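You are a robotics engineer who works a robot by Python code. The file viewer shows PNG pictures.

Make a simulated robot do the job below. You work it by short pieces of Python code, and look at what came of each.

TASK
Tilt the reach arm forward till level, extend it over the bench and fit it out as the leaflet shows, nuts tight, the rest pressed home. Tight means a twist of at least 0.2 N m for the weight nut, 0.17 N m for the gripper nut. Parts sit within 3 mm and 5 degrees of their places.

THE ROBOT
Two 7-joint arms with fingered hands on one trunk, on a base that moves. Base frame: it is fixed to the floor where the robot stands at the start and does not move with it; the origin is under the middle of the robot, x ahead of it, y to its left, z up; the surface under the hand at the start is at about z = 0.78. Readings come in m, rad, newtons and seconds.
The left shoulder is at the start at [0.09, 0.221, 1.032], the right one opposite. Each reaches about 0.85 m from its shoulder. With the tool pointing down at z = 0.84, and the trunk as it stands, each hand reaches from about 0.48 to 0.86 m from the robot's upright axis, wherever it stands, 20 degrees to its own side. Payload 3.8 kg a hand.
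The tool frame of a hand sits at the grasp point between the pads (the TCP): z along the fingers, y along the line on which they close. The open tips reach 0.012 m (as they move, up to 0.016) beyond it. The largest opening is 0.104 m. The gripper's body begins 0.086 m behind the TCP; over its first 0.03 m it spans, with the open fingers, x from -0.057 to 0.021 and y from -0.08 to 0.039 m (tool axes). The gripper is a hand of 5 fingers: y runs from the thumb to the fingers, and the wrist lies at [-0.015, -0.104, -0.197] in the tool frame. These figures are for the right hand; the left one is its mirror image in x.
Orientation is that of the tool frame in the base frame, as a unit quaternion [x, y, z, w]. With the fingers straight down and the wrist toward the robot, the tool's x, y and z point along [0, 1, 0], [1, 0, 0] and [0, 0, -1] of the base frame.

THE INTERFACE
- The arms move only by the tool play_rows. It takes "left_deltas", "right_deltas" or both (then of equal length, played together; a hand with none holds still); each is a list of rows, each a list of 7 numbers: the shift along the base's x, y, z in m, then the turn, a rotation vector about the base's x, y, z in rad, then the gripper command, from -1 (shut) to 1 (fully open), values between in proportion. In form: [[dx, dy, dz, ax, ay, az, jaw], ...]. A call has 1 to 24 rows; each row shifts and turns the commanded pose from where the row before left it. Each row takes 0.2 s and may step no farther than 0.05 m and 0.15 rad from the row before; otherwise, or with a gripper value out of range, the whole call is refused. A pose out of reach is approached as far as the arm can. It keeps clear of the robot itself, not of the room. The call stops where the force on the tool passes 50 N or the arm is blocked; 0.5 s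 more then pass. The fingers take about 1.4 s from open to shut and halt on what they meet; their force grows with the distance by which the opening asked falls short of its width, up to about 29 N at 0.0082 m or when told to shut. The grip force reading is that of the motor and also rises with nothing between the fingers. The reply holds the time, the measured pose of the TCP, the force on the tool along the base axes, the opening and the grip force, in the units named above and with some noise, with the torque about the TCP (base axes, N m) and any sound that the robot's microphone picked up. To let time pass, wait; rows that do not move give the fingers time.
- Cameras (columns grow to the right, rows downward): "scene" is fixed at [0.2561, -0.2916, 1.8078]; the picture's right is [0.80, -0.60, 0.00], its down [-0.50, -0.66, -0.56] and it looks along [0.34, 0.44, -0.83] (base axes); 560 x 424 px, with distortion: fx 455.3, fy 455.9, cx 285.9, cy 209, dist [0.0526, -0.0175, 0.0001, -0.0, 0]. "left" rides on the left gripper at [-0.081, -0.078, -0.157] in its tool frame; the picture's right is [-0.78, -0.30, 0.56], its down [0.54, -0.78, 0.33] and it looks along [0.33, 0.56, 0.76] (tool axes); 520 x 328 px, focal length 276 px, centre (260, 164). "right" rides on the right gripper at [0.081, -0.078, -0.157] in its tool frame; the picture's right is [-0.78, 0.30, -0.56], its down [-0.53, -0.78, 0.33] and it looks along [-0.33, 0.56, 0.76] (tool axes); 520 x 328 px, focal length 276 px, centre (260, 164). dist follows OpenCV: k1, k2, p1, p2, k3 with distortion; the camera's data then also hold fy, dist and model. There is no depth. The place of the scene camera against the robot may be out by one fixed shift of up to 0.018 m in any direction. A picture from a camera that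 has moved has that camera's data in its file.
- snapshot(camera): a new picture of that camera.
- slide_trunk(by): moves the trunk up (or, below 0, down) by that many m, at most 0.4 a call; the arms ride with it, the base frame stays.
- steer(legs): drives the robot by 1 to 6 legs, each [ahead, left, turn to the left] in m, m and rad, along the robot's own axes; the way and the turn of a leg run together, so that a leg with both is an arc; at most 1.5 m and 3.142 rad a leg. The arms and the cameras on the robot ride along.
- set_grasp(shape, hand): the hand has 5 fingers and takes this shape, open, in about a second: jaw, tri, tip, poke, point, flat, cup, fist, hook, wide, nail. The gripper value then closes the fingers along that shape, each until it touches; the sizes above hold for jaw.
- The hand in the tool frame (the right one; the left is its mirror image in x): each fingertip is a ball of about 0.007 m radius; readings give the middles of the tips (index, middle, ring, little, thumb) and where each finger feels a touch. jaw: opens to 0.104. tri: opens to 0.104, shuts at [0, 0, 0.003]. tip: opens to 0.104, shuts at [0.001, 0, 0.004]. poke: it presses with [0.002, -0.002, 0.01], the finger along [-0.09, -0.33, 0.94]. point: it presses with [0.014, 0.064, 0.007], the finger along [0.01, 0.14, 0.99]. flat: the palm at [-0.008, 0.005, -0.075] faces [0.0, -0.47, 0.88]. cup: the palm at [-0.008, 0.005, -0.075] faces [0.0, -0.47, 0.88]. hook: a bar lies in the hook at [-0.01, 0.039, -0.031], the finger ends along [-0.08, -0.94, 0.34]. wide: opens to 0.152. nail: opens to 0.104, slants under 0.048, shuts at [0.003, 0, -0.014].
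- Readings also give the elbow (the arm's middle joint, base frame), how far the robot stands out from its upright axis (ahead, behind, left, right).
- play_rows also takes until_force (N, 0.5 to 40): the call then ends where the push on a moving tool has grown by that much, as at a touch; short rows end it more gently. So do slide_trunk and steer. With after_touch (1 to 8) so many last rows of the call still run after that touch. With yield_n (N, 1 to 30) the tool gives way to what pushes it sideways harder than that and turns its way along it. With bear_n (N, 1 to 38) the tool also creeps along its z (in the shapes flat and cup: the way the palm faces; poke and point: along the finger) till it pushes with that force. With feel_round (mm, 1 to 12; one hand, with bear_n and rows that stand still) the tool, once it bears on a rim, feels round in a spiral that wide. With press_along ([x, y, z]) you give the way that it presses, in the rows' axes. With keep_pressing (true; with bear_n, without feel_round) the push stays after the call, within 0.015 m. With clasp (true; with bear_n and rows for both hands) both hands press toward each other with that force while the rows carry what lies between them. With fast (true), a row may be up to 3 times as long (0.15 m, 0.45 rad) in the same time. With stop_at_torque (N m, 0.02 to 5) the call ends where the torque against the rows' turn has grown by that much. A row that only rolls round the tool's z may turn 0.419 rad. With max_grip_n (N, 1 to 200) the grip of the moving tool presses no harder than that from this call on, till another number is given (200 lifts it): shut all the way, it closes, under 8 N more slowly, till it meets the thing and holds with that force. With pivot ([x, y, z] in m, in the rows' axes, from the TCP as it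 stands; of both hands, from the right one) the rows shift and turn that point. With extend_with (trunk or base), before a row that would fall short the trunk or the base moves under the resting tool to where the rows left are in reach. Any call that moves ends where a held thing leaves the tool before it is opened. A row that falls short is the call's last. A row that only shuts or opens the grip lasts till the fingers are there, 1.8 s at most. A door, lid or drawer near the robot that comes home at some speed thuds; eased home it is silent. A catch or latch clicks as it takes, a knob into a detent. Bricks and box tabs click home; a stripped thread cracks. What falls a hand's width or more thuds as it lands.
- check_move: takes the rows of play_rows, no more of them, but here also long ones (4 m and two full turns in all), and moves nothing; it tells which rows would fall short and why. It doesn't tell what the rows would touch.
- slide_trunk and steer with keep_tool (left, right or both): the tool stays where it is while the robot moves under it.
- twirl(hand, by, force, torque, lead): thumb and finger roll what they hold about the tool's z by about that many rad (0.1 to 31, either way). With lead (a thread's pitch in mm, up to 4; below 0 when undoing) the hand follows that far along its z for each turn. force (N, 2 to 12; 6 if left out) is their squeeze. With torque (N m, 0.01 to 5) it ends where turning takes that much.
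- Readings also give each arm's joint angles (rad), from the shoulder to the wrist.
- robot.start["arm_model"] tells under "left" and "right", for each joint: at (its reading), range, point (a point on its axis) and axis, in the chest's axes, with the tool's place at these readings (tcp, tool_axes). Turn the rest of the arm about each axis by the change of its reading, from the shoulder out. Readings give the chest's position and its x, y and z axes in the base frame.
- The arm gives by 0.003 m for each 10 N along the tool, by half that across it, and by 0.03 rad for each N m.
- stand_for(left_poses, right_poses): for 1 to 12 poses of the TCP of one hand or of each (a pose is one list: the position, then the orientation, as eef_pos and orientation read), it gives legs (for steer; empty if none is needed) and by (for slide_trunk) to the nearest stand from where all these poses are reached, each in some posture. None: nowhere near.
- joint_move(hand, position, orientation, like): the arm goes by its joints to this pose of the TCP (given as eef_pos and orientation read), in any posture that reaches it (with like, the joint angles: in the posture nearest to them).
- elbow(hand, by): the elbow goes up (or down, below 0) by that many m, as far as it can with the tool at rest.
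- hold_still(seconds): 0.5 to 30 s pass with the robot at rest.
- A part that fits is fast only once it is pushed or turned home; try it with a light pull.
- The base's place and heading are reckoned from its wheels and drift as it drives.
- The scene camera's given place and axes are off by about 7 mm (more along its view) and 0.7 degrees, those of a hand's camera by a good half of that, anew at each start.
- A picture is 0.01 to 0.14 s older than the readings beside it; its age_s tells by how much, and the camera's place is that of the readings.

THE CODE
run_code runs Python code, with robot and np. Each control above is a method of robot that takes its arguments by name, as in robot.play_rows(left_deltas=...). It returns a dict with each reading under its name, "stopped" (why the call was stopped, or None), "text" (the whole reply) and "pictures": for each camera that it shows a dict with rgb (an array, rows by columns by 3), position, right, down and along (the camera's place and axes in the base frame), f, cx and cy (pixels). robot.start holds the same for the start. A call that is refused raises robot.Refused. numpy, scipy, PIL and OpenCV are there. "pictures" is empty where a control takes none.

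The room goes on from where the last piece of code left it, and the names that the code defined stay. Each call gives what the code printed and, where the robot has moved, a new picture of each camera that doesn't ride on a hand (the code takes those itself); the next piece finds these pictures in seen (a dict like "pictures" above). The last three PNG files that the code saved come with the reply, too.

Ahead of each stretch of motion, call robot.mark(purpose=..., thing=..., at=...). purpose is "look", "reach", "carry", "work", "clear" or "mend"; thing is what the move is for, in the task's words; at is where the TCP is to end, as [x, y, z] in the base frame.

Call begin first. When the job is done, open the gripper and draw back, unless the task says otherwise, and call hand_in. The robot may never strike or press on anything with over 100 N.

Request:
begin()

```text
The code runs in /workdir/runs/start0.
time_s: 0.0
left_eef_pos: [0.4399, 0.4026, 1.0863]
left_orientation: [0.707, 0.707, 0.0, 0.0]
left_wrist_force: [0.2, -0.5, -0.6]
left_ft_torque: [0.03, 0.01, -0.02]
left_gripper_width: 0.1039
left_finger_force: 0.0
left_shape: jaw
left_fingertips: [[-0.006, 0.0579, 0.0036], [0.0108, 0.0592, 0.0041], [0.0285, 0.0607, 0.0003], [0.0425, 0.057, -0.0192], [0.0, -0.0589, 0.0022]]
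left_joint angles: [1.246, 1.302, -0.005, 1.929, 1.431, -1.953, 0.374]
left_elbow: [0.17, 0.5065, 1.0105]
right_eef_pos: [0.5937, -0.1038, 1.168]
right_orientation: [0.707, 0.707, 0.0, -0.001]
right_wrist_force: [0.4, 0.3, -0.3]
right_ft_torque: [0.0, -0.05, -0.02]
right_gripper_width: 0.1035
right_finger_force: 0.0
right_shape: jaw
right_fingertips: [[0.0063, 0.0575, 0.0028], [-0.0116, 0.0593, 0.0038], [-0.0277, 0.0593, -0.0003], [-0.0432, 0.0578, -0.0193], [0.0002, -0.059, 0.0016]]
right_joint angles: [2.258, 0.435, -1.107, 1.299, 1.25, -1.845, 0.768]
right_elbow: [0.3406, -0.3225, 1.1486]
trunk travel left (down, up): [-0.125, 0.331]
robot x, y, heading: [-0.0002, -0.0008, 0.003]
stands out: [0.67, 0.336, 0.573, 0.399]
chest position: [0.0512, 0.0006, 1.043]
chest axes: [[0.9593, 0.0, -0.2825], [0.0, 1.0, -0.0001], [0.2825, 0.0001, 0.9593]]
at 0 s; pictures: scene
```

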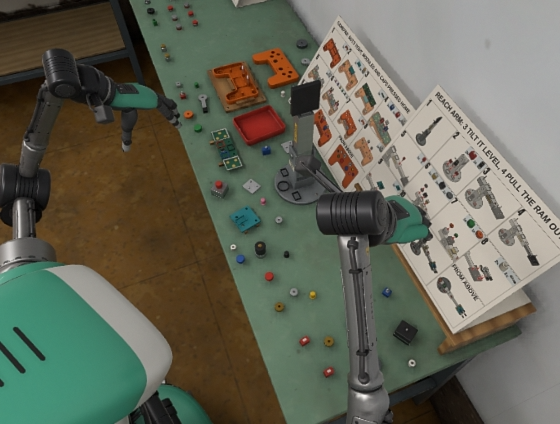

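```python
from PIL import Image
import cv2, pickle
print(robot.start.keys())
def save(p,name,s=2):
    im=Image.fromarray(p['rgb']); im=im.resize((im.width*s,im.height*s),Image.LANCZOS); im.save(name)
P={}
for c in ['scene','left','right']:
    r=robot.snapshot(camera=c)
    P[c]=r['pictures'][c]
    print(c,{k:v for k,v in P[c].items() if k!='rgb'})
    save(P[c],c+'.png',3)
print(r['text'])
print(robot.start['arm_model'])
```

```text
dict_keys(['stopped', 'text', 'time_s', 'left_eef_pos', 'left_orientation', 'left_wrist_force', 'left_ft_torque', 'left_gripper_width', 'left_finger_force', 'left_shape', 'left_fingertips', 'left_joint angles', 'left_elbow', 'right_eef_pos', 'right_orientation', 'right_wrist_force', 'right_ft_torque', 'right_gripper_width', 'right_finger_force', 'right_shape', 'right_fingertips', 'right_joint angles', 'right_elbow', 'trunk travel left (down, up)', 'robot x, y, heading', 'stands out', 'chest position', 'chest axes', 'pictures', 'arm_model'])
scene {'position': array([ 0.2561, -0.2916,  1.8078]), 'right': array([ 0.7973, -0.6035,  0.    ]), 'down': array([-0.5013, -0.6623, -0.5569]), 'along': array([ 0.3361,  0.444 , -0.8306]), 'f': 455.3, 'cx': 285.9, 'cy': 209.0, 'fy': 455.9, 'dist': array([ 0.0526, -0.0175,  0.0001, -0.    ,  0.    ]), 'model': 'radial', 'age_s': 0.106}
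left {'position': array([0.3615, 0.3239, 1.2421]), 'right': array([-0.2973, -0.7764, -0.5557]), 'down': array([-0.7758,  0.5357, -0.3335]), 'along': array([ 0.5567,  0.332 , -0.7616]), 'f': 275.6, 'cx': 260.0, 'cy': 164.0, 'age_s': 0.034}
right {'position': array([ 0.5173, -0.0225,  1.3246]), 'right': array([ 0.2966, -0.7757,  0.557 ]), 'down': array([-0.7763, -0.5356, -0.3324]), 'along': array([ 0.5562, -0.3338, -0.7611]), 'f': 275.6, 'cx': 260.0, 'cy': 164.0, 'age_s': 0.019}
taken
{'left': {'at': [1.24582, 1.30254, -0.00506, 1.92876, 1.43152, -1.95302, 0.37402], 'range': [[-1.15192, 2.96706], [-0.40143, 2.56563], [-2.56563, 2.56563], [0.03491, 2.51327], [-2.86234, 2.86234], [-2.00713, 2.00713], [-3.00197, 3.00197]], 'point': [[0.0396, 0.152, 0.0002], [0.0396, 0.221, 0.0002], [0.0616, 0.3055, -0.0072], [0.1225, 0.5025, 0.0035], [0.1554, 0.4937, 0.1071], [0.2034, 0.418, 0.3114], [0.2476, 0.418, 0.2786]], 'axis': [[0.0, -1.0, -0.0001], [0.3189, -0.0001, 0.9478], [-0.2512, -0.9642, 0.0845], [0.9122, -0.265, -0.3124], [-0.2151, 0.3391, -0.9158], [-0.2186, -0.9307, -0.2933], [-0.8028, 0.0007, 0.5962]], 'slides': [False, False, False, False, False, False, False], 'tcp': [0.3593, 0.4029, 0.1516], 'tool_axes': [[0.0009, 1.0, 0.0], [0.9593, -0.0008, 0.2824], [0.2824, -0.0003, -0.9593]]}, 'right': {'at': [2.25776, 0.43459, -1.10671, 1.2994, 1.24966, -1.84569, 0.76794], 'range': [[-1.15192, 2.96706], [-0.40143, 2.56563], [-2.56563, 2.56563], [0.03491, 2.51327], [-2.86234, 2.86234], [-2.00713, 2.00713], [-3.00197, 3.00197]], 'point': [[0.0396, -0.1522, 0.0002], [0.0396, -0.2212, 0.0002], [0.101, -0.2581, 0.0506], [0.2446, -0.3202, 0.1855], [0.2849, -0.2685, 0.2726], [0.3284, -0.1194, 0.4327], [0.3725, -0.1194, 0.3999]], 'axis': [[0.0, -1.0, -0.0001], [0.6344, 0.0001, -0.773], [0.7011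, -0.4211, 0.5754], [-0.713, -0.4061, 0.5716], [0.1948, 0.6684, 0.7178], [0.4141, -0.7195, 0.5576], [0.8029, 0.0002, -0.5961]], 'slides': [False, False, False, False, False, False, False], 'tcp': [0.4843, -0.1043, 0.273], 'tool_axes': [[0.0, 1.0, 0.0002], [0.9593, 0.0, 0.2825], [0.2825, 0.0002, -0.9593]]}}
at 0 s; pictures: scene.png, left.png, right.png
```

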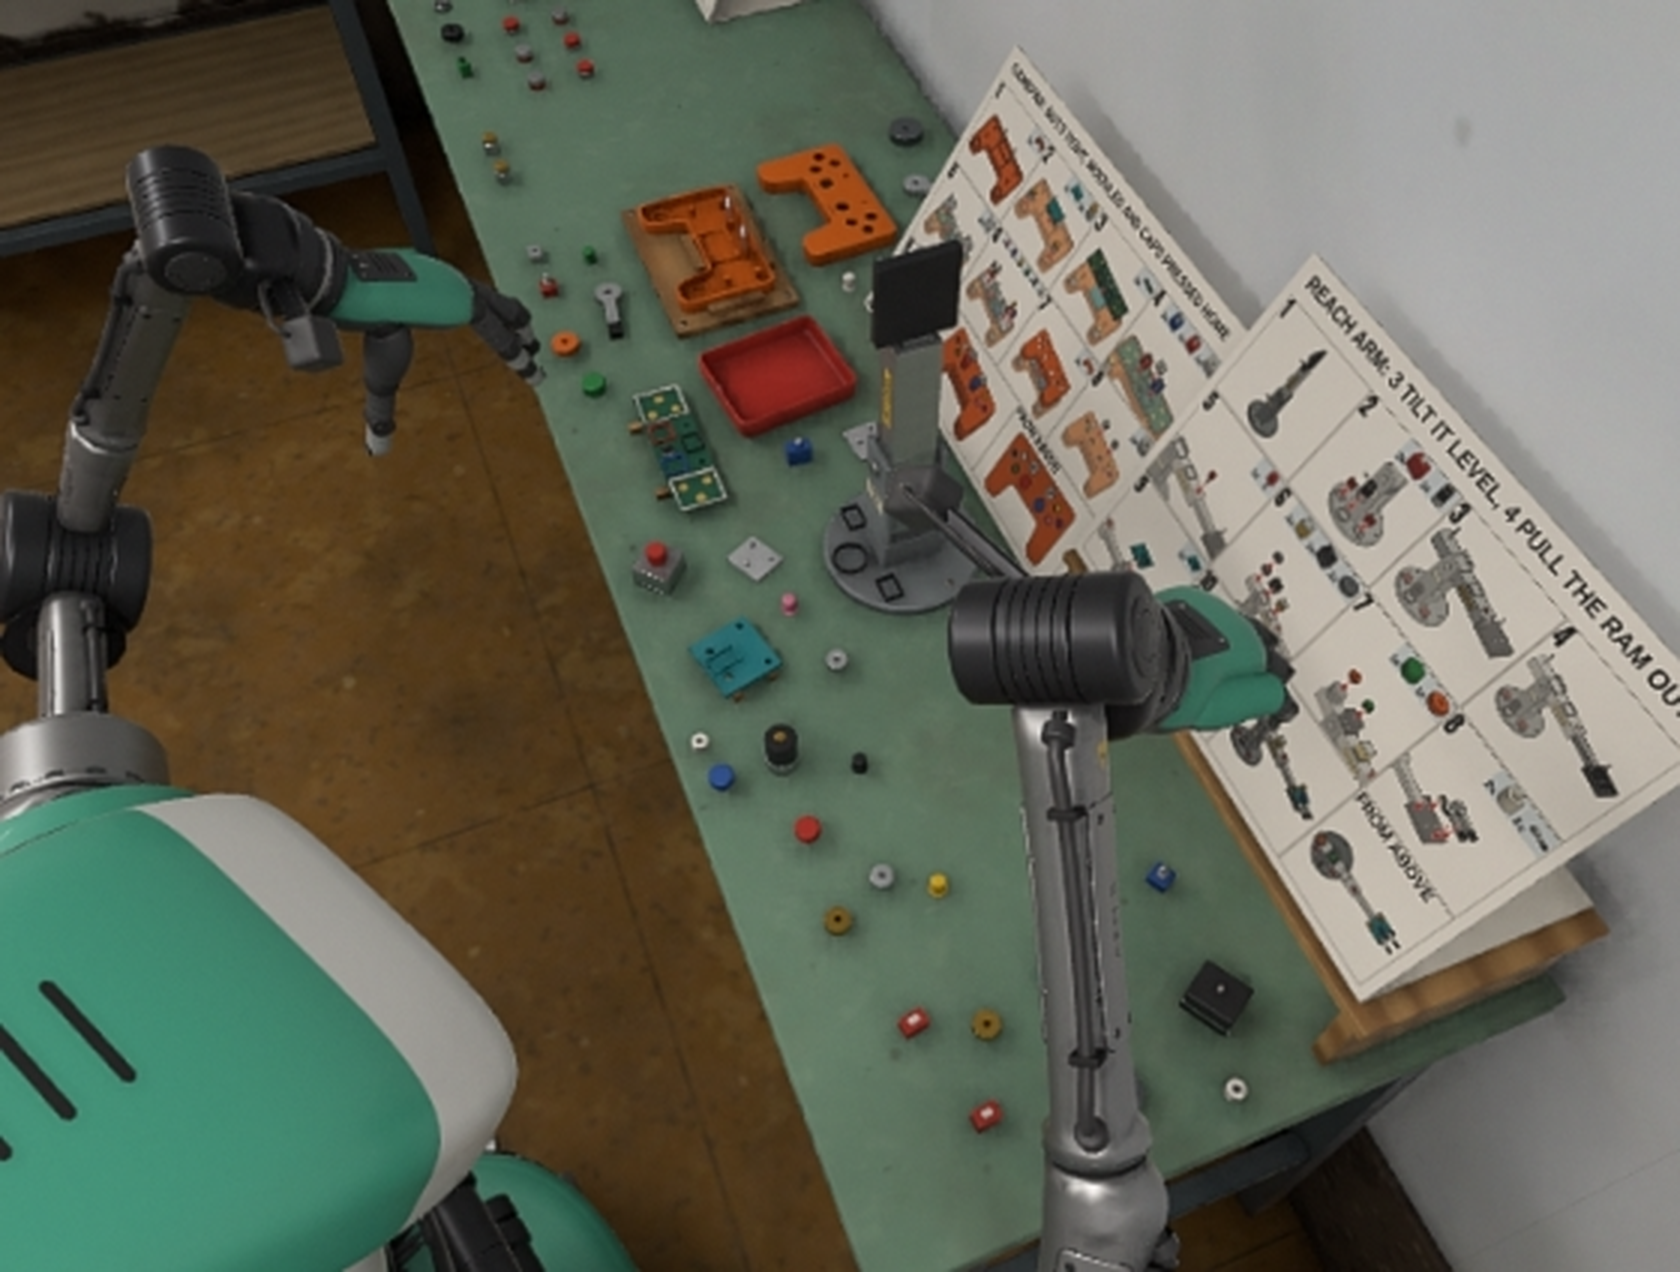

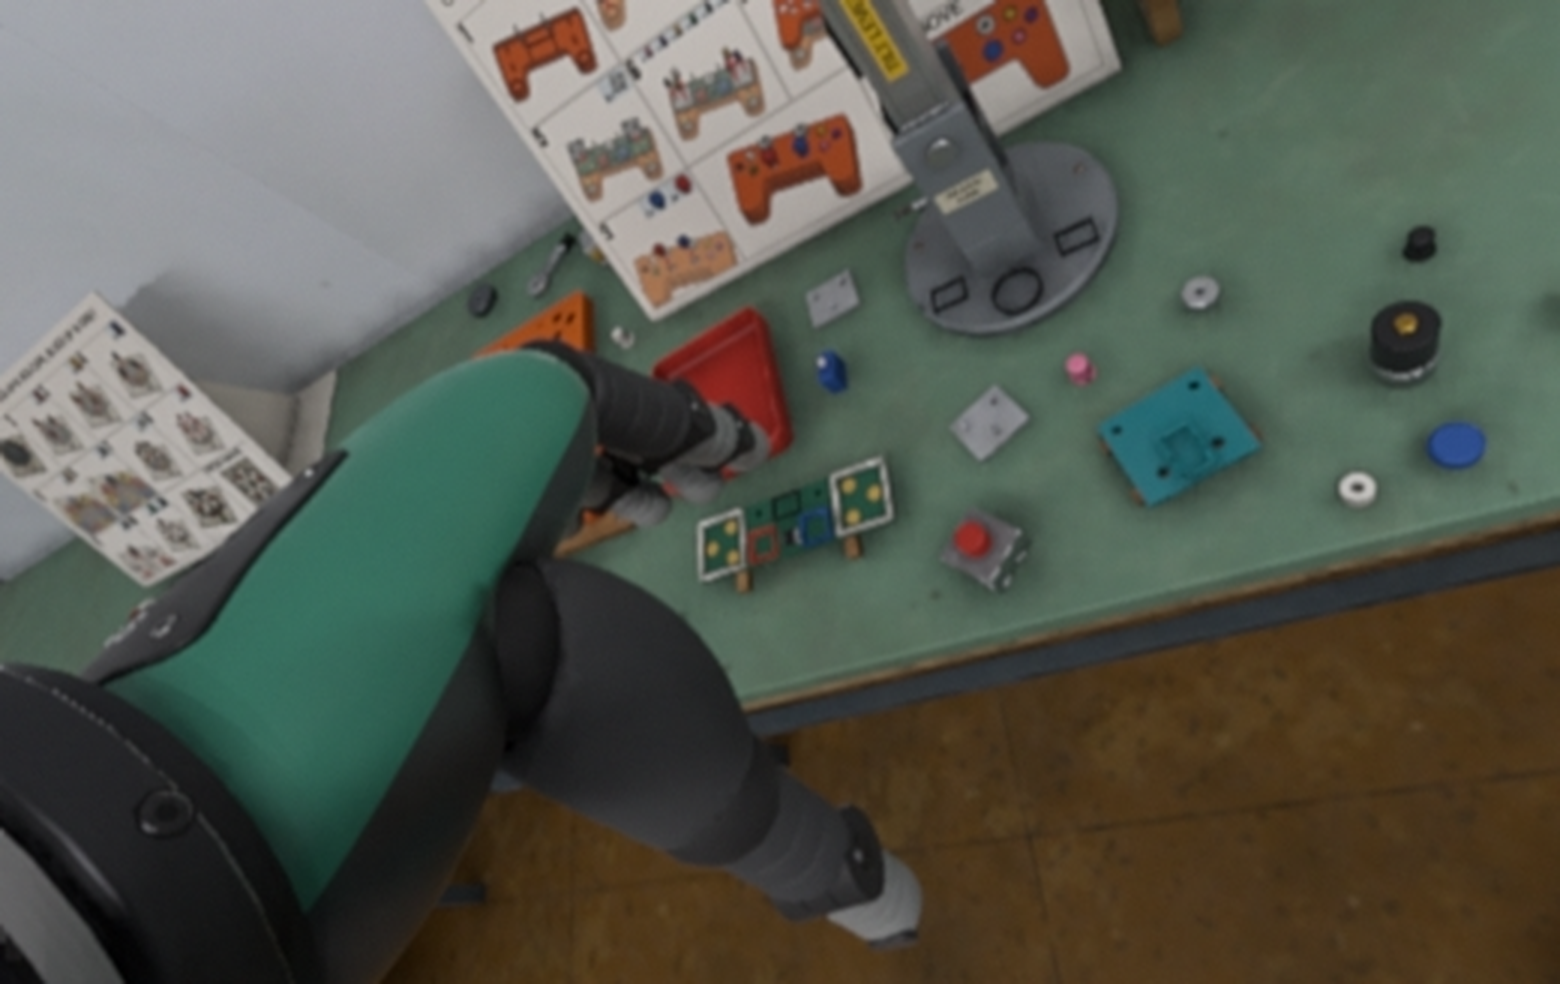

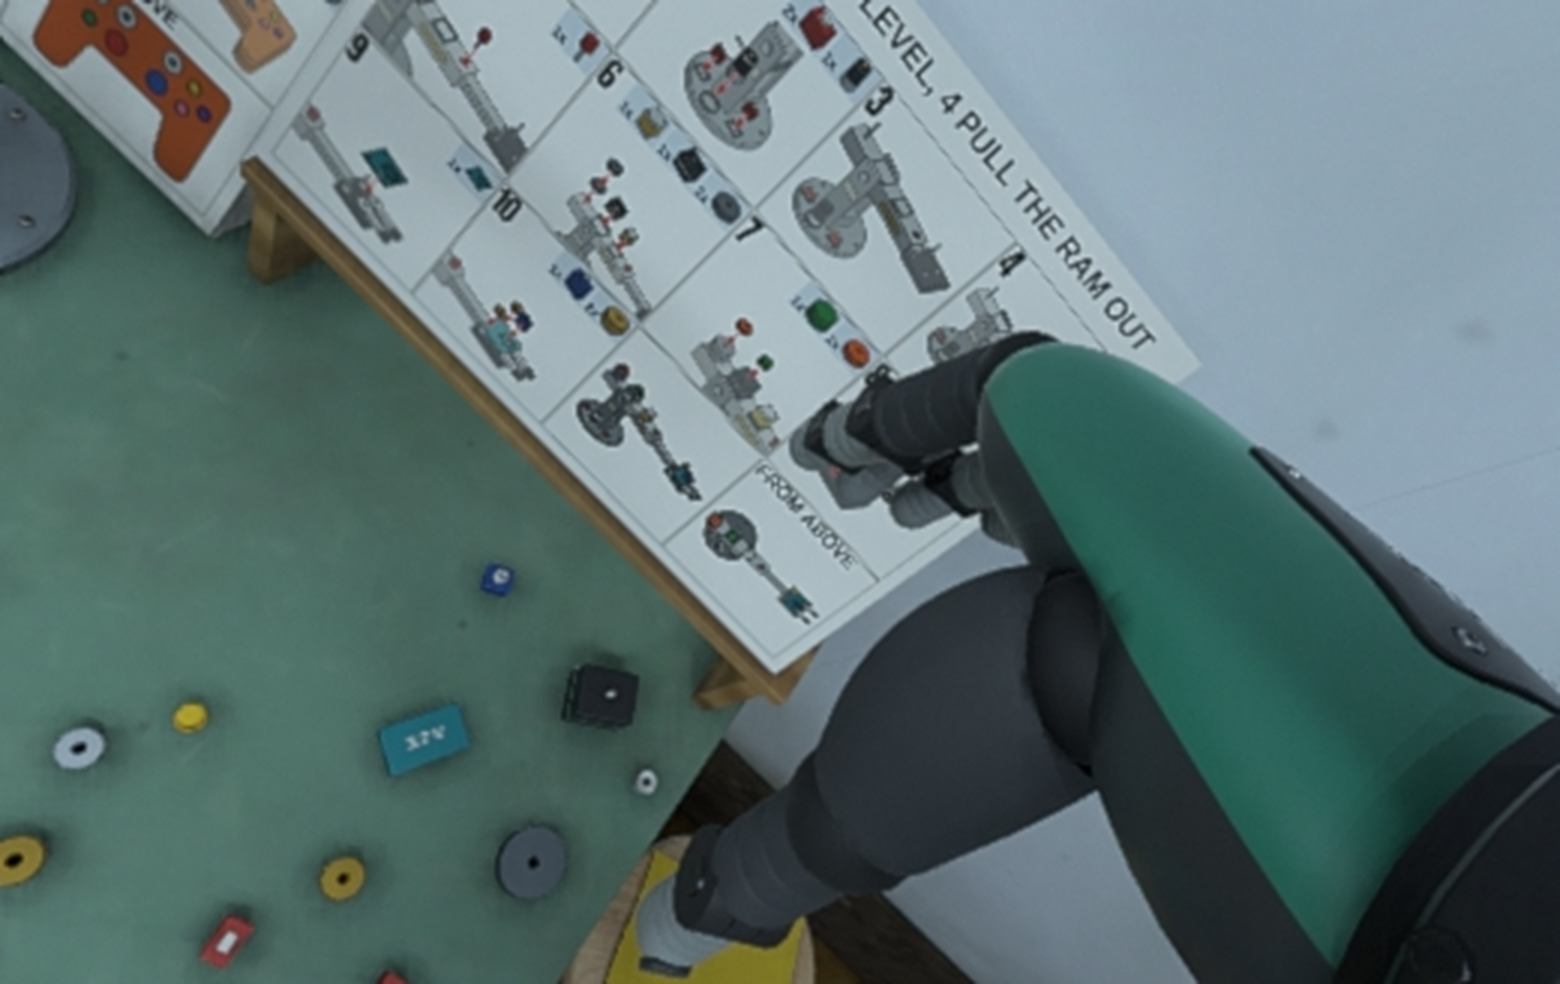

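```python
from scipy.spatial.transform import Rotation as Rot
def avg(cam,n=6):
    ps=[robot.snapshot(camera=cam)['pictures'][cam] for i in range(n)]
    p=dict(ps[-1]); p['rgbf']=np.mean([q['rgb'].astype(float) for q in ps],0); p['rgb']=np.clip(p['rgbf']+.5,0,255).astype(np.uint8)
    for k in ['position','right','down','along']:
        p[k]=np.mean([q[k] for q in ps],0)
    return p
def Rcam(p):
    M=np.array([p['right'],p['down'],p['along']]); U,S,Vt=np.linalg.svd(M); return U@Vt
def ray(p,u,v):
    x=(u-p['cx'])/p['f']; y=(v-p['cy'])/p.get('fy',p['f'])
    if 'dist' in p:
        K=np.array([[p['f'],0,p['cx']],[0,p['fy'],p['cy']],[0,0,1]])
        x,y=cv2.undistortPoints(np.array([[[u,v]]],float),K,np.array(p['dist']))[0,0]
    d=Rcam(p).T@np.array([x,y,1.]); return d/np.linalg.norm(d)
def onz(p,u,v,z):
    d=ray(p,u,v); return p['position']+d*(z-p['position'][2])/d[2]
def proj(p,X):
    X=np.asarray(X,float); c=(X-p['position'])@Rcam(p).T
    x=c[...,0]/c[...,2]; y=c[...,1]/c[...,2]
    if 'dist' in p:
        k=p['dist']; r2=x*x+y*y; s=1+k[0]*r2+k[1]*r2*r2; x=x*s;y=y*s
    return np.stack([p['cx']+p['f']*x,p['cy']+p.get('fy',p['f'])*y],-1)
def tri(obs):
    A=np.zeros((3,3));b=np.zeros(3)
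    for p,u,v in obs:
        d=ray(p,u,v);M=np.eye(3)-np.outer(d,d);A+=M;b+=M@p['position']
    X=np.linalg.solve(A,b)
    return X,[np.round(proj(p,X)-[u,v],1) for p,u,v in obs]
def crop(p,box,name,s=6,grid=True,gain=1.0,pts=None):
    x0,y0,x1,y1=box
    src=p['rgb']
    M=np.array([[1/s,0,x0-0.5+0.5/s],[0,1/s,y0-0.5+0.5/s]])
    im=cv2.warpAffine(src,M,((x1-x0)*s,(y1-y0)*s),flags=cv2.INTER_CUBIC|cv2.WARP_INVERSE_MAP)
    im=np.clip(im.astype(float)*gain,0,255).astype(np.uint8)
    if grid:
        st=10 if (x1-x0)<=160 else 20
        for x in range((x0//st+1)*st,x1,st):
            X=int((x-x0+0.5)*s); cv2.line(im,(X,0),(X,8),(255,255,0),1); cv2.putText(im,str(x),(X-12,20),0,0.4,(255,255,0),1)
        for y in range((y0//st+1)*st,y1,st):
            Y=int((y-y0+0.5)*s); cv2.line(im,(0,Y),(8,Y),(255,255,0),1); cv2.putText(im,str(y),(10,Y+4),0,0.4,(255,255,0),1)
    if pts is not None:
        for q in pts:
            cv2.drawMarker(im,(int(round((q[0]-x0+.5)*s-.5)),int(round((q[1]-y0+.5)*s-.5))),(255,0,255),cv2.MARKER_CROSS,9,1)
    Image.fromarray(im).save(name); return im
S0=avg('scene',10);L0=avg('left',10);R0=avg('right',10)
def rectify(p,src,dst,size,name):
    H=cv2.getPerspectiveTransform(np.float32(src),np.float32(dst))
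    im=cv2.warpPerspective(p['rgb'],H,size,flags=cv2.INTER_LANCZOS4)
    Image.fromarray(im).save(name); return im
rectify(S0,[(438,85),(575,247),(453,333),(356,172)],[(20,20),(1500,20),(1500,1100),(20,1100)],(1520,1120),'a.png')
crop(R0,(70,0,410,240),'b.png',5)
crop(S0,(190,60,350,240),'c.png',7)
```

```text
at 0 s; pictures: a.png, b.png, c.png
```

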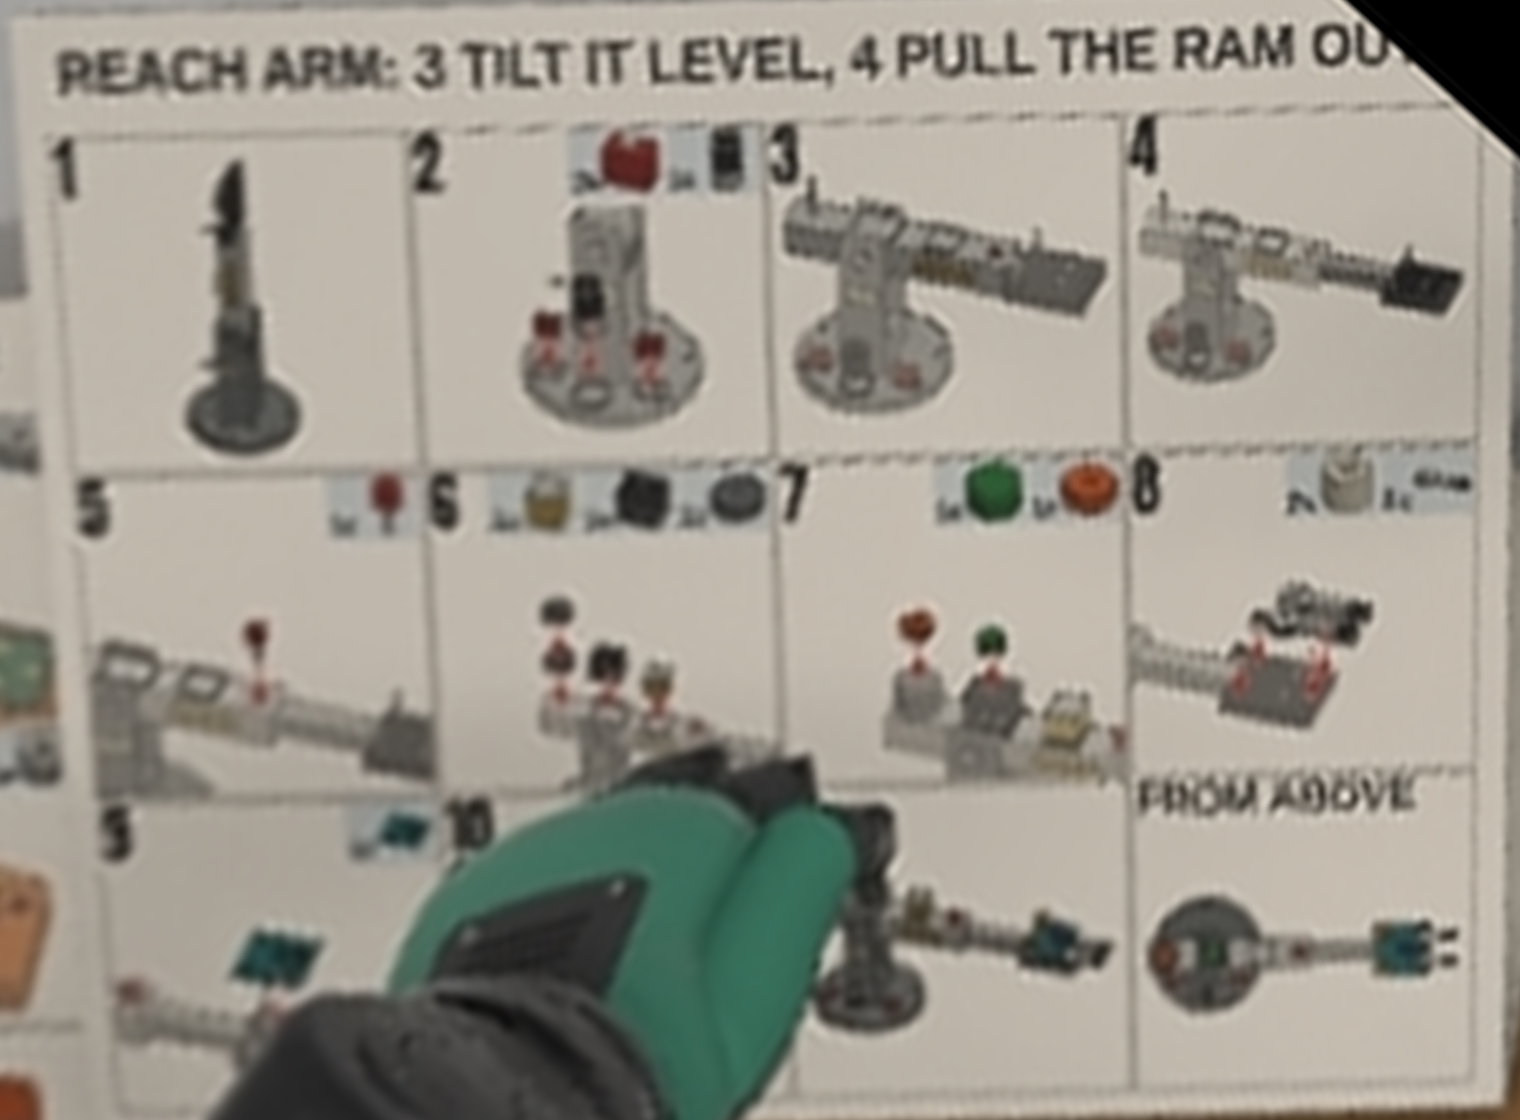

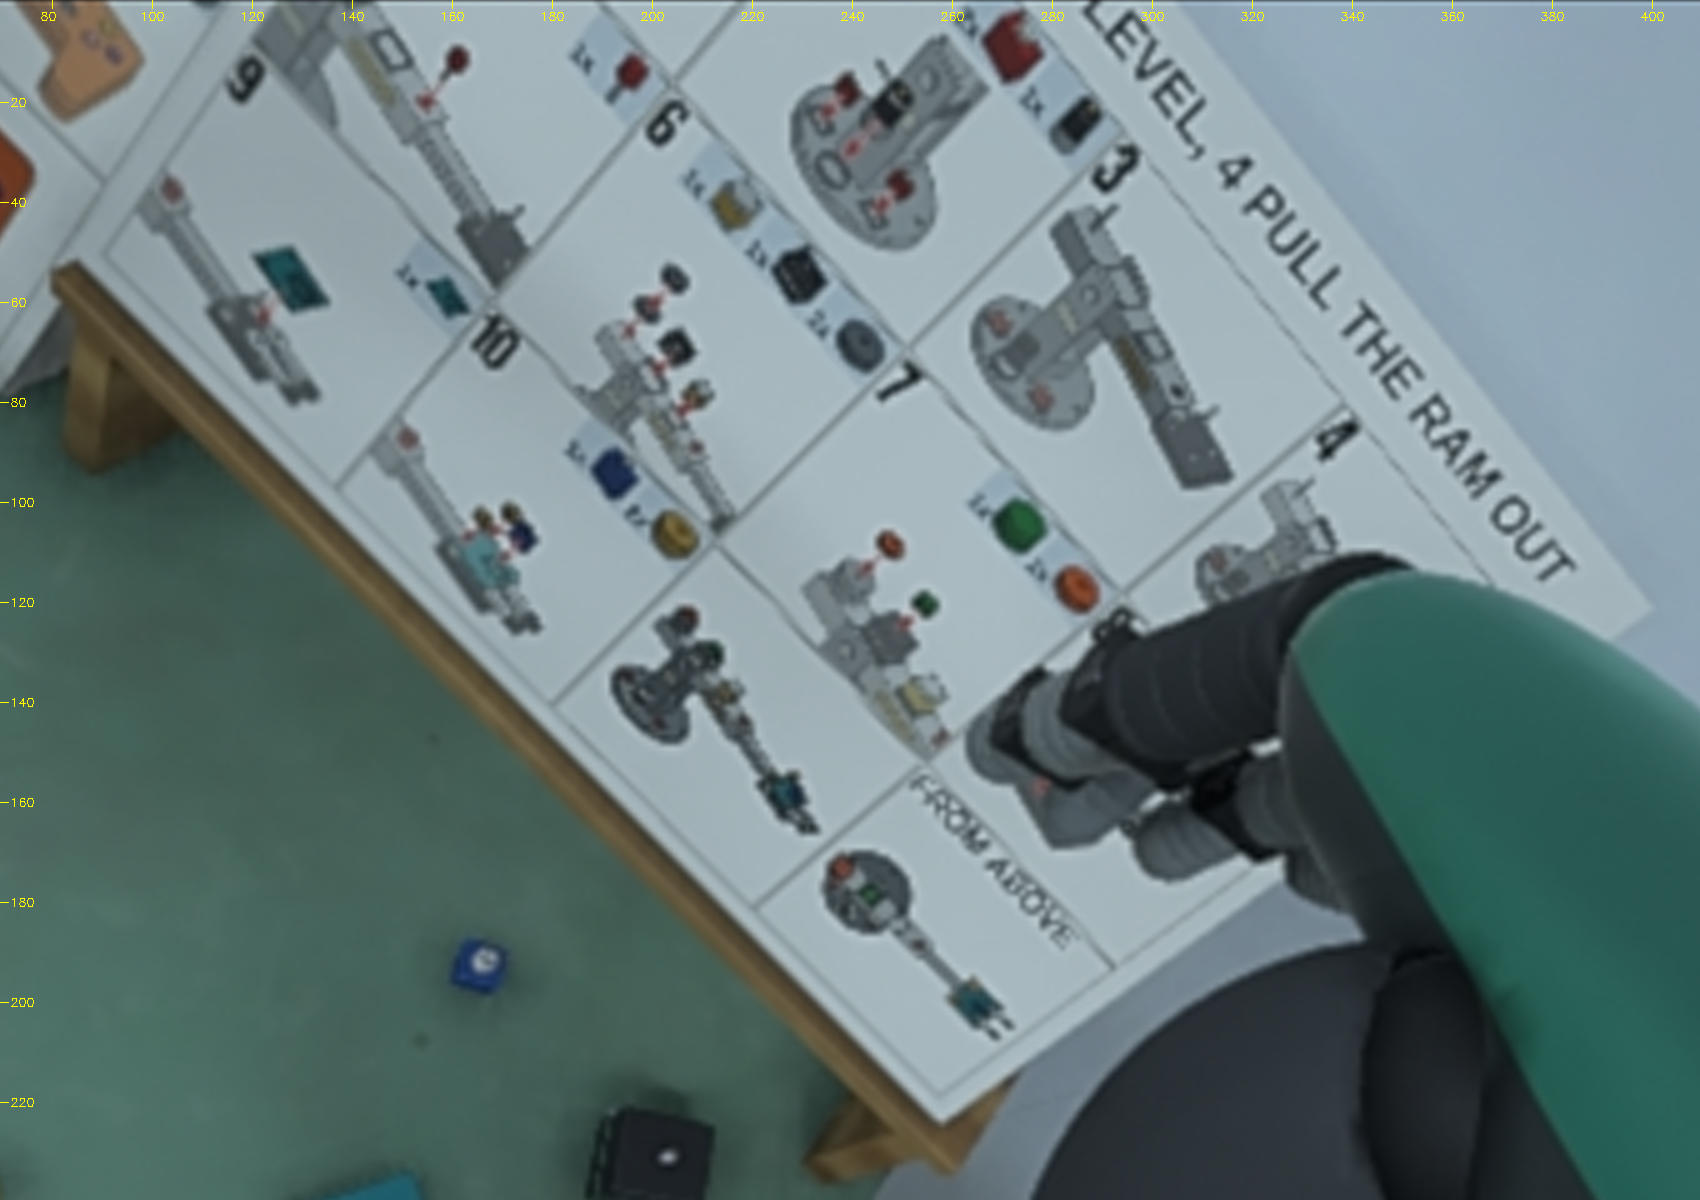

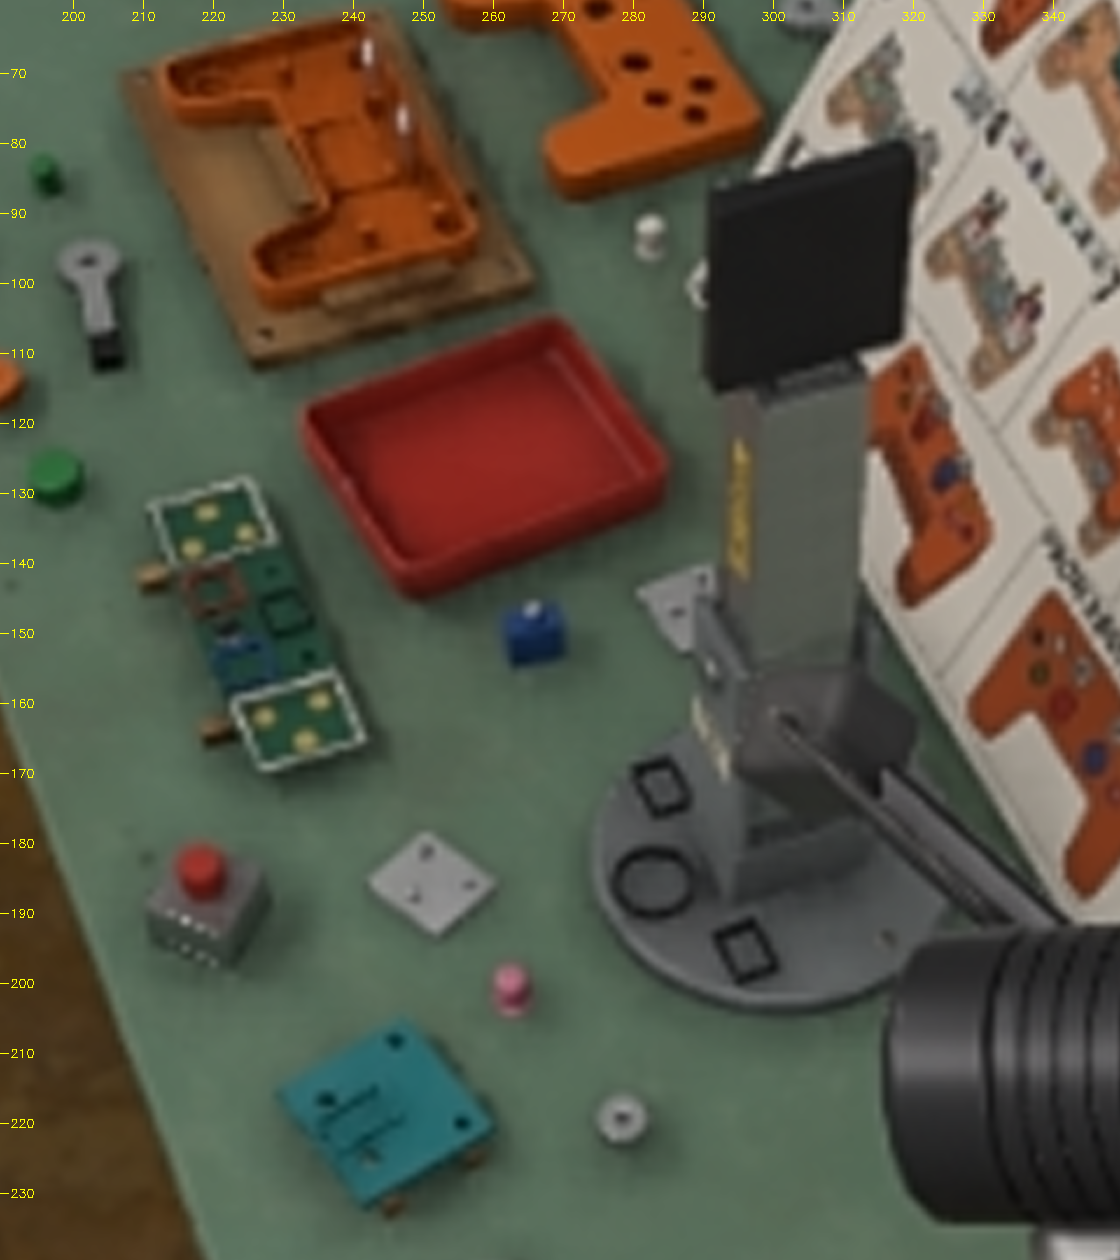

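```python
def ortho(p,xr,yr,z,res,name=None,grid=0.05,gain=1.0):
    # image: up = +x, left = +y
    xs=np.arange(xr[1],xr[0],-res); ys=np.arange(yr[1],yr[0],-res)
    X,Y=np.meshgrid(xs,ys,indexing='ij'); Pw=np.stack([X,Y,np.full_like(X,z)],-1)
    uv=proj(p,Pw).astype(np.float32)
    c=(Pw-p['position'])@Rcam(p).T
    uv[c[...,2]<=0.01]=-100
    im=cv2.remap(p['rgb'],uv[...,0],uv[...,1],cv2.INTER_CUBIC)
    im=np.clip(im.astype(float)*gain,0,255).astype(np.uint8)
    if grid:
        for x in np.arange(np.ceil(xr[0]/grid)*grid,xr[1],grid):
            r=int(round((xr[1]-x)/res)); cv2.line(im,(0,r),(10,r),(255,255,0),1); cv2.putText(im,'%.3f'%x,(12,r+4),0,0.4,(255,255,0),1)
            for y in np.arange(np.ceil(yr[0]/grid)*grid,yr[1],grid):
                cc=int(round((yr[1]-y)/res)); cv2.circle(im,(cc,r),1,(255,255,0),-1)
        for y in np.arange(np.ceil(yr[0]/grid)*grid,yr[1],grid):
            cc=int(round((yr[1]-y)/res)); cv2.line(im,(cc,0),(cc,10),(255,255,0),1); cv2.putText(im,'%.3f'%y,(cc-20,22),0,0.4,(255,255,0),1)
    if name: Image.fromarray(im).save(name)
    return im
ortho(S0,(0.3,1.1),(-0.45,1.15),0.78,0.0009,'a.png')
ortho(R0,(0.3,1.1),(-0.45,0.4),0.78,0.0007,'b.png')
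ortho(L0,(0.3,1.1),(-0.2,1.15),0.78,0.0008,'c.png')
print(proj(S0,R0['position']))
for n,o in {'blue servo':[(S0,387,292),(R0,166,193)],'black':[(S0,406.5,329.5),(R0,203.3,231.3)],'spacer':[(S0,411.8,362.7),(R0,215.3,260.3)],
 'leaf BR':[(S0,453,333),(R0,258,224)],'brass':[(S0,328.7,341),(R0,114,292.7)],'motor':[(S0,260,245.3),(L0,468.5,107.5)],'wsp':[(S0,233,246.7),(L0,452.3,162.3)],
 'red':[(S0,218.3,183.7),(L0,324,179.3)],'pink':[(S0,262.7,200),(L0,359.3,121)],'sp':[(S0,278.5,219.3),(L0,399.7,97)]}.items():
    print(n,tri(o))
```

```text
[320.2177697  178.96652655]
blue servo (array([ 0.71027388, -0.08763333,  0.80909698]), [array([ 0.8, -0.5]), array([-0.8,  0.8])])
black (array([ 0.67387276, -0.18016568,  0.82784291]), [array([ 0.8, -0.5]), array([-0.8,  0.8])])
spacer (array([ 0.64271526, -0.23539659,  0.80041609]), [array([ 1.2, -0.6]), array([-1.1,  1.2])])
leaf BR (array([ 0.71230389, -0.24860258,  0.898376  ]), [array([ 0.3, -0.3]), array([-0.3,  0.4])])
brass (array([ 0.52957032, -0.09450135,  0.803077  ]), [array([ 1.9, -0.1]), array([-2.8,  1.7])])
motor (array([0.54115987, 0.18721549, 0.82598669]), [array([ 0.9, -1.1]), array([2.1, 1.7])])
wsp (array([0.49461491, 0.24052628, 0.79459526]), [array([ 1.3, -1.3]), array([2.6, 2.6])])
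red (array([0.55782006, 0.40414129, 0.83448445]), [array([ 0.5, -0.9]), array([1.4, 1.1])])
pink (array([0.63313461, 0.30787129, 0.80371161]), [array([ 0.5, -1. ]), array([1.4, 1. ])])
sp (array([0.63206967, 0.23498819, 0.79898922]), [array([ 0.5, -1. ]), array([1.4, 1. ])])
at 0 s; pictures: a.png, b.png, c.png
```

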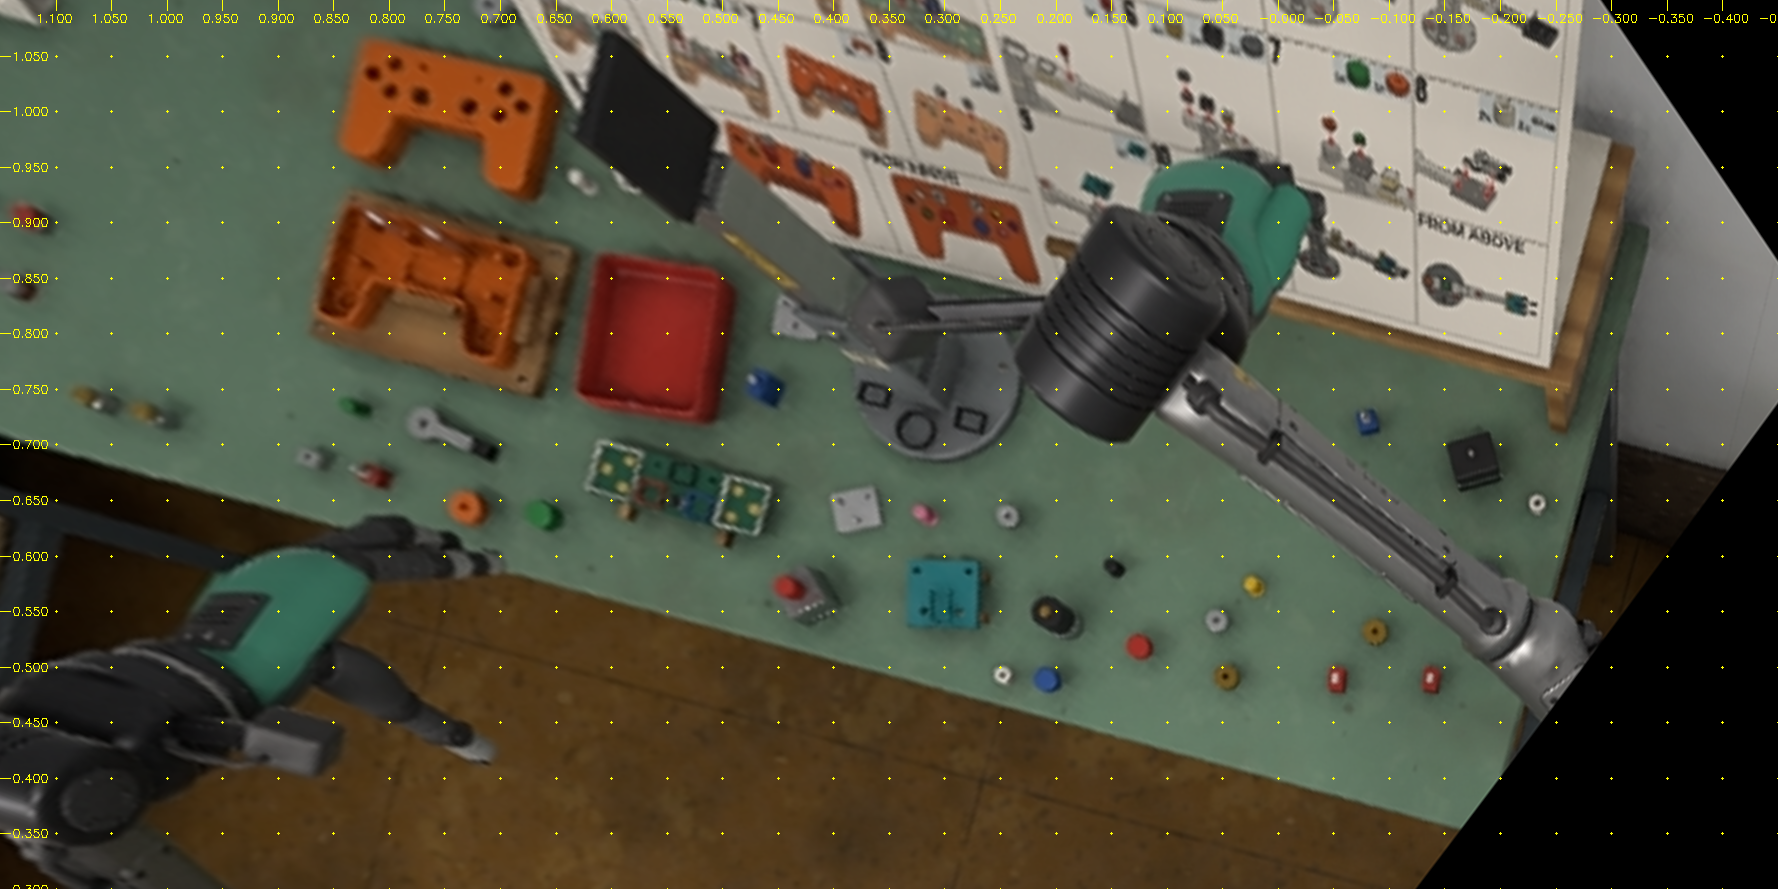

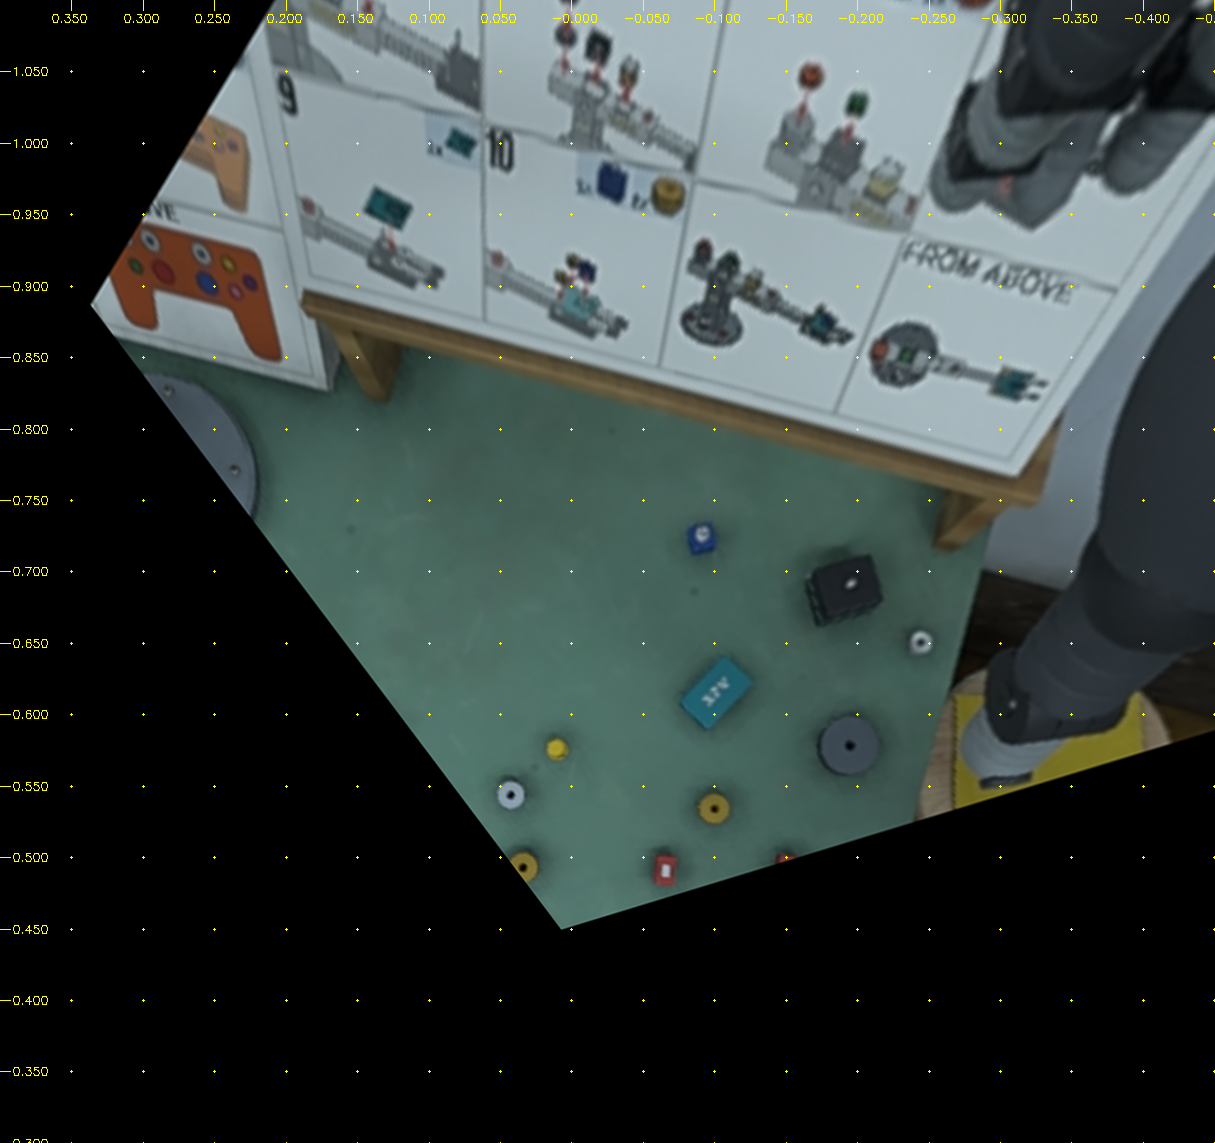

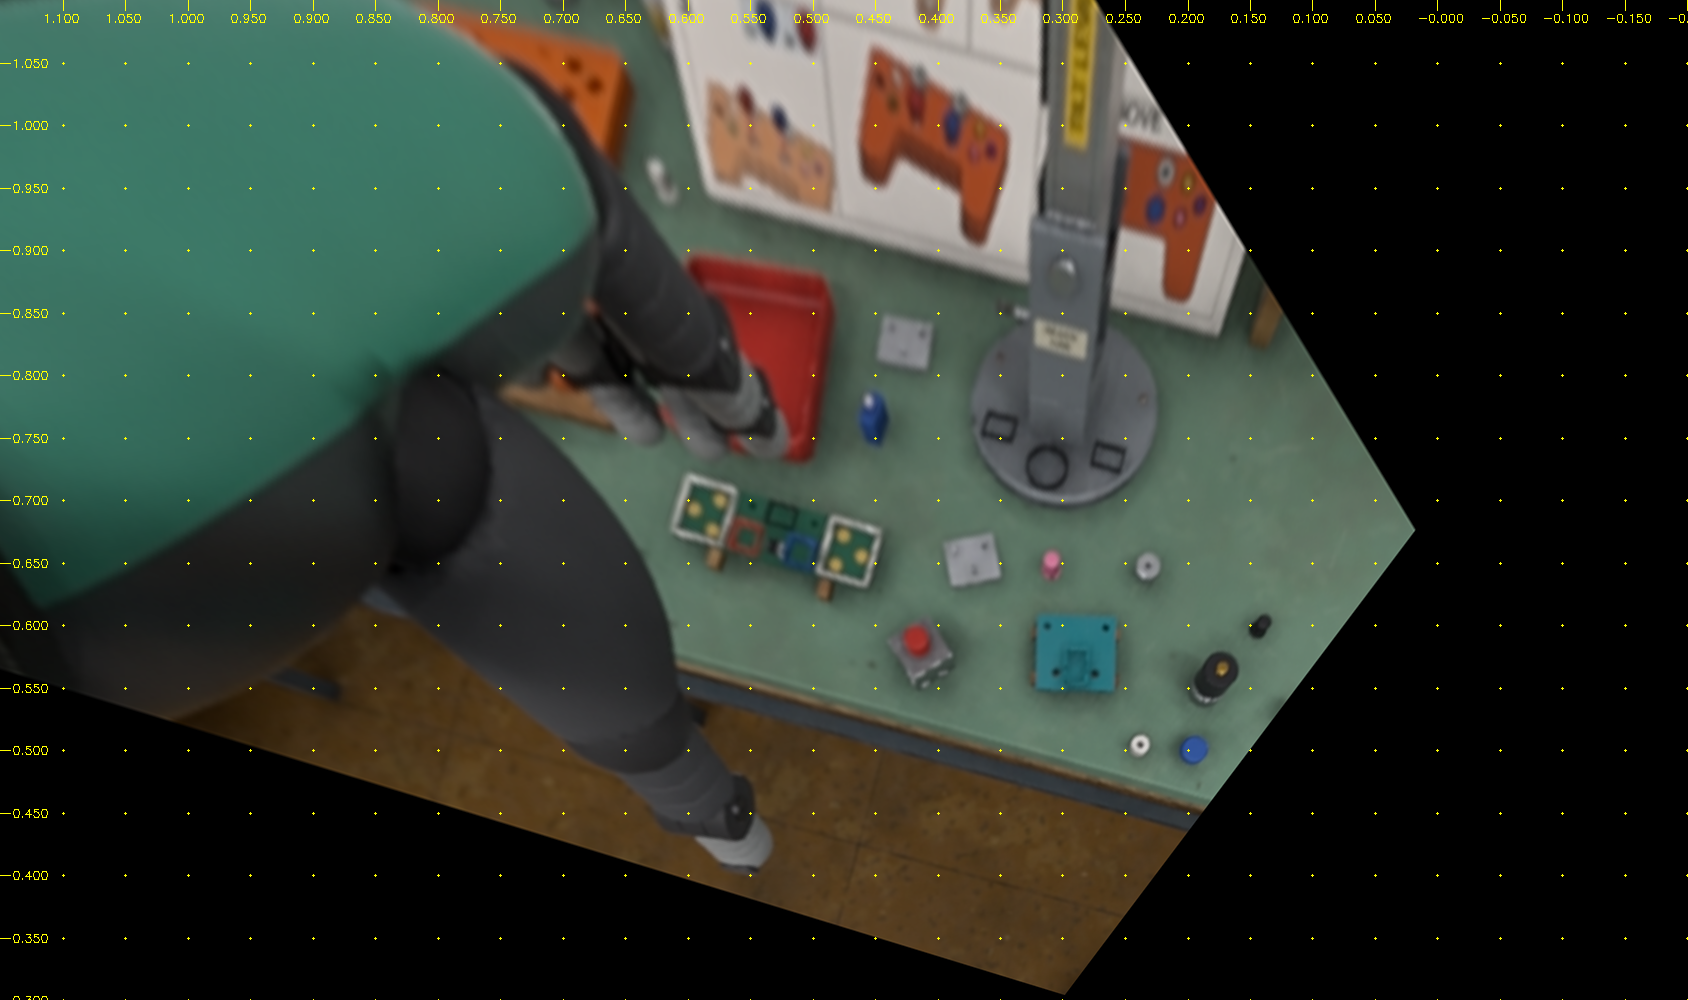

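```python
crop(S0,(130,0,330,140),'a.png',8)
crop(L0,(130,50,330,210),'b.png',8)
crop(S0,(220,230,430,390),'c.png',7)
for n,o in {'BR':[(S0,453,333),(R0,258,224)],'9':[(S0,380.3,161.5),(R0,118.5,15.5)],'6':[(S0,427,165.5),(R0,202.5,24.5)],'3':[(S0,485.5,171.5),(R0,292.5,33)],'4':[(S0,521,212),(R0,336.5,87.5)],'7':[(S0,455,200.5),(R0,250.5,76)]}.items():
    print(n,tri(o))
```

```text
BR (array([ 0.71230389, -0.24860258,  0.898376  ]), [array([ 0.3, -0.3]), array([-0.3,  0.4])])
9 (array([0.84573218, 0.12044774, 0.98075663]), [array([0.3, 1.3]), array([-0.9, -2.4])])
6 (array([0.86853976, 0.01892456, 1.04720577]), [array([0.1, 1.6]), array([-0.4, -2.7])])
3 (array([ 0.88782531, -0.08667814,  1.11927404]), [array([-0. ,  1.2]), array([ 0.1, -1.9])])
4 (array([ 0.86537467, -0.18384011,  1.11737976]), [array([-0.3,  1.3]), array([ 0.4, -1.7])])
7 (array([ 0.84484499, -0.07716569,  1.0492204 ]), [array([-0.3,  1.2]), array([ 0.2, -1.7])])
at 0 s; pictures: a.png, b.png, c.png
```

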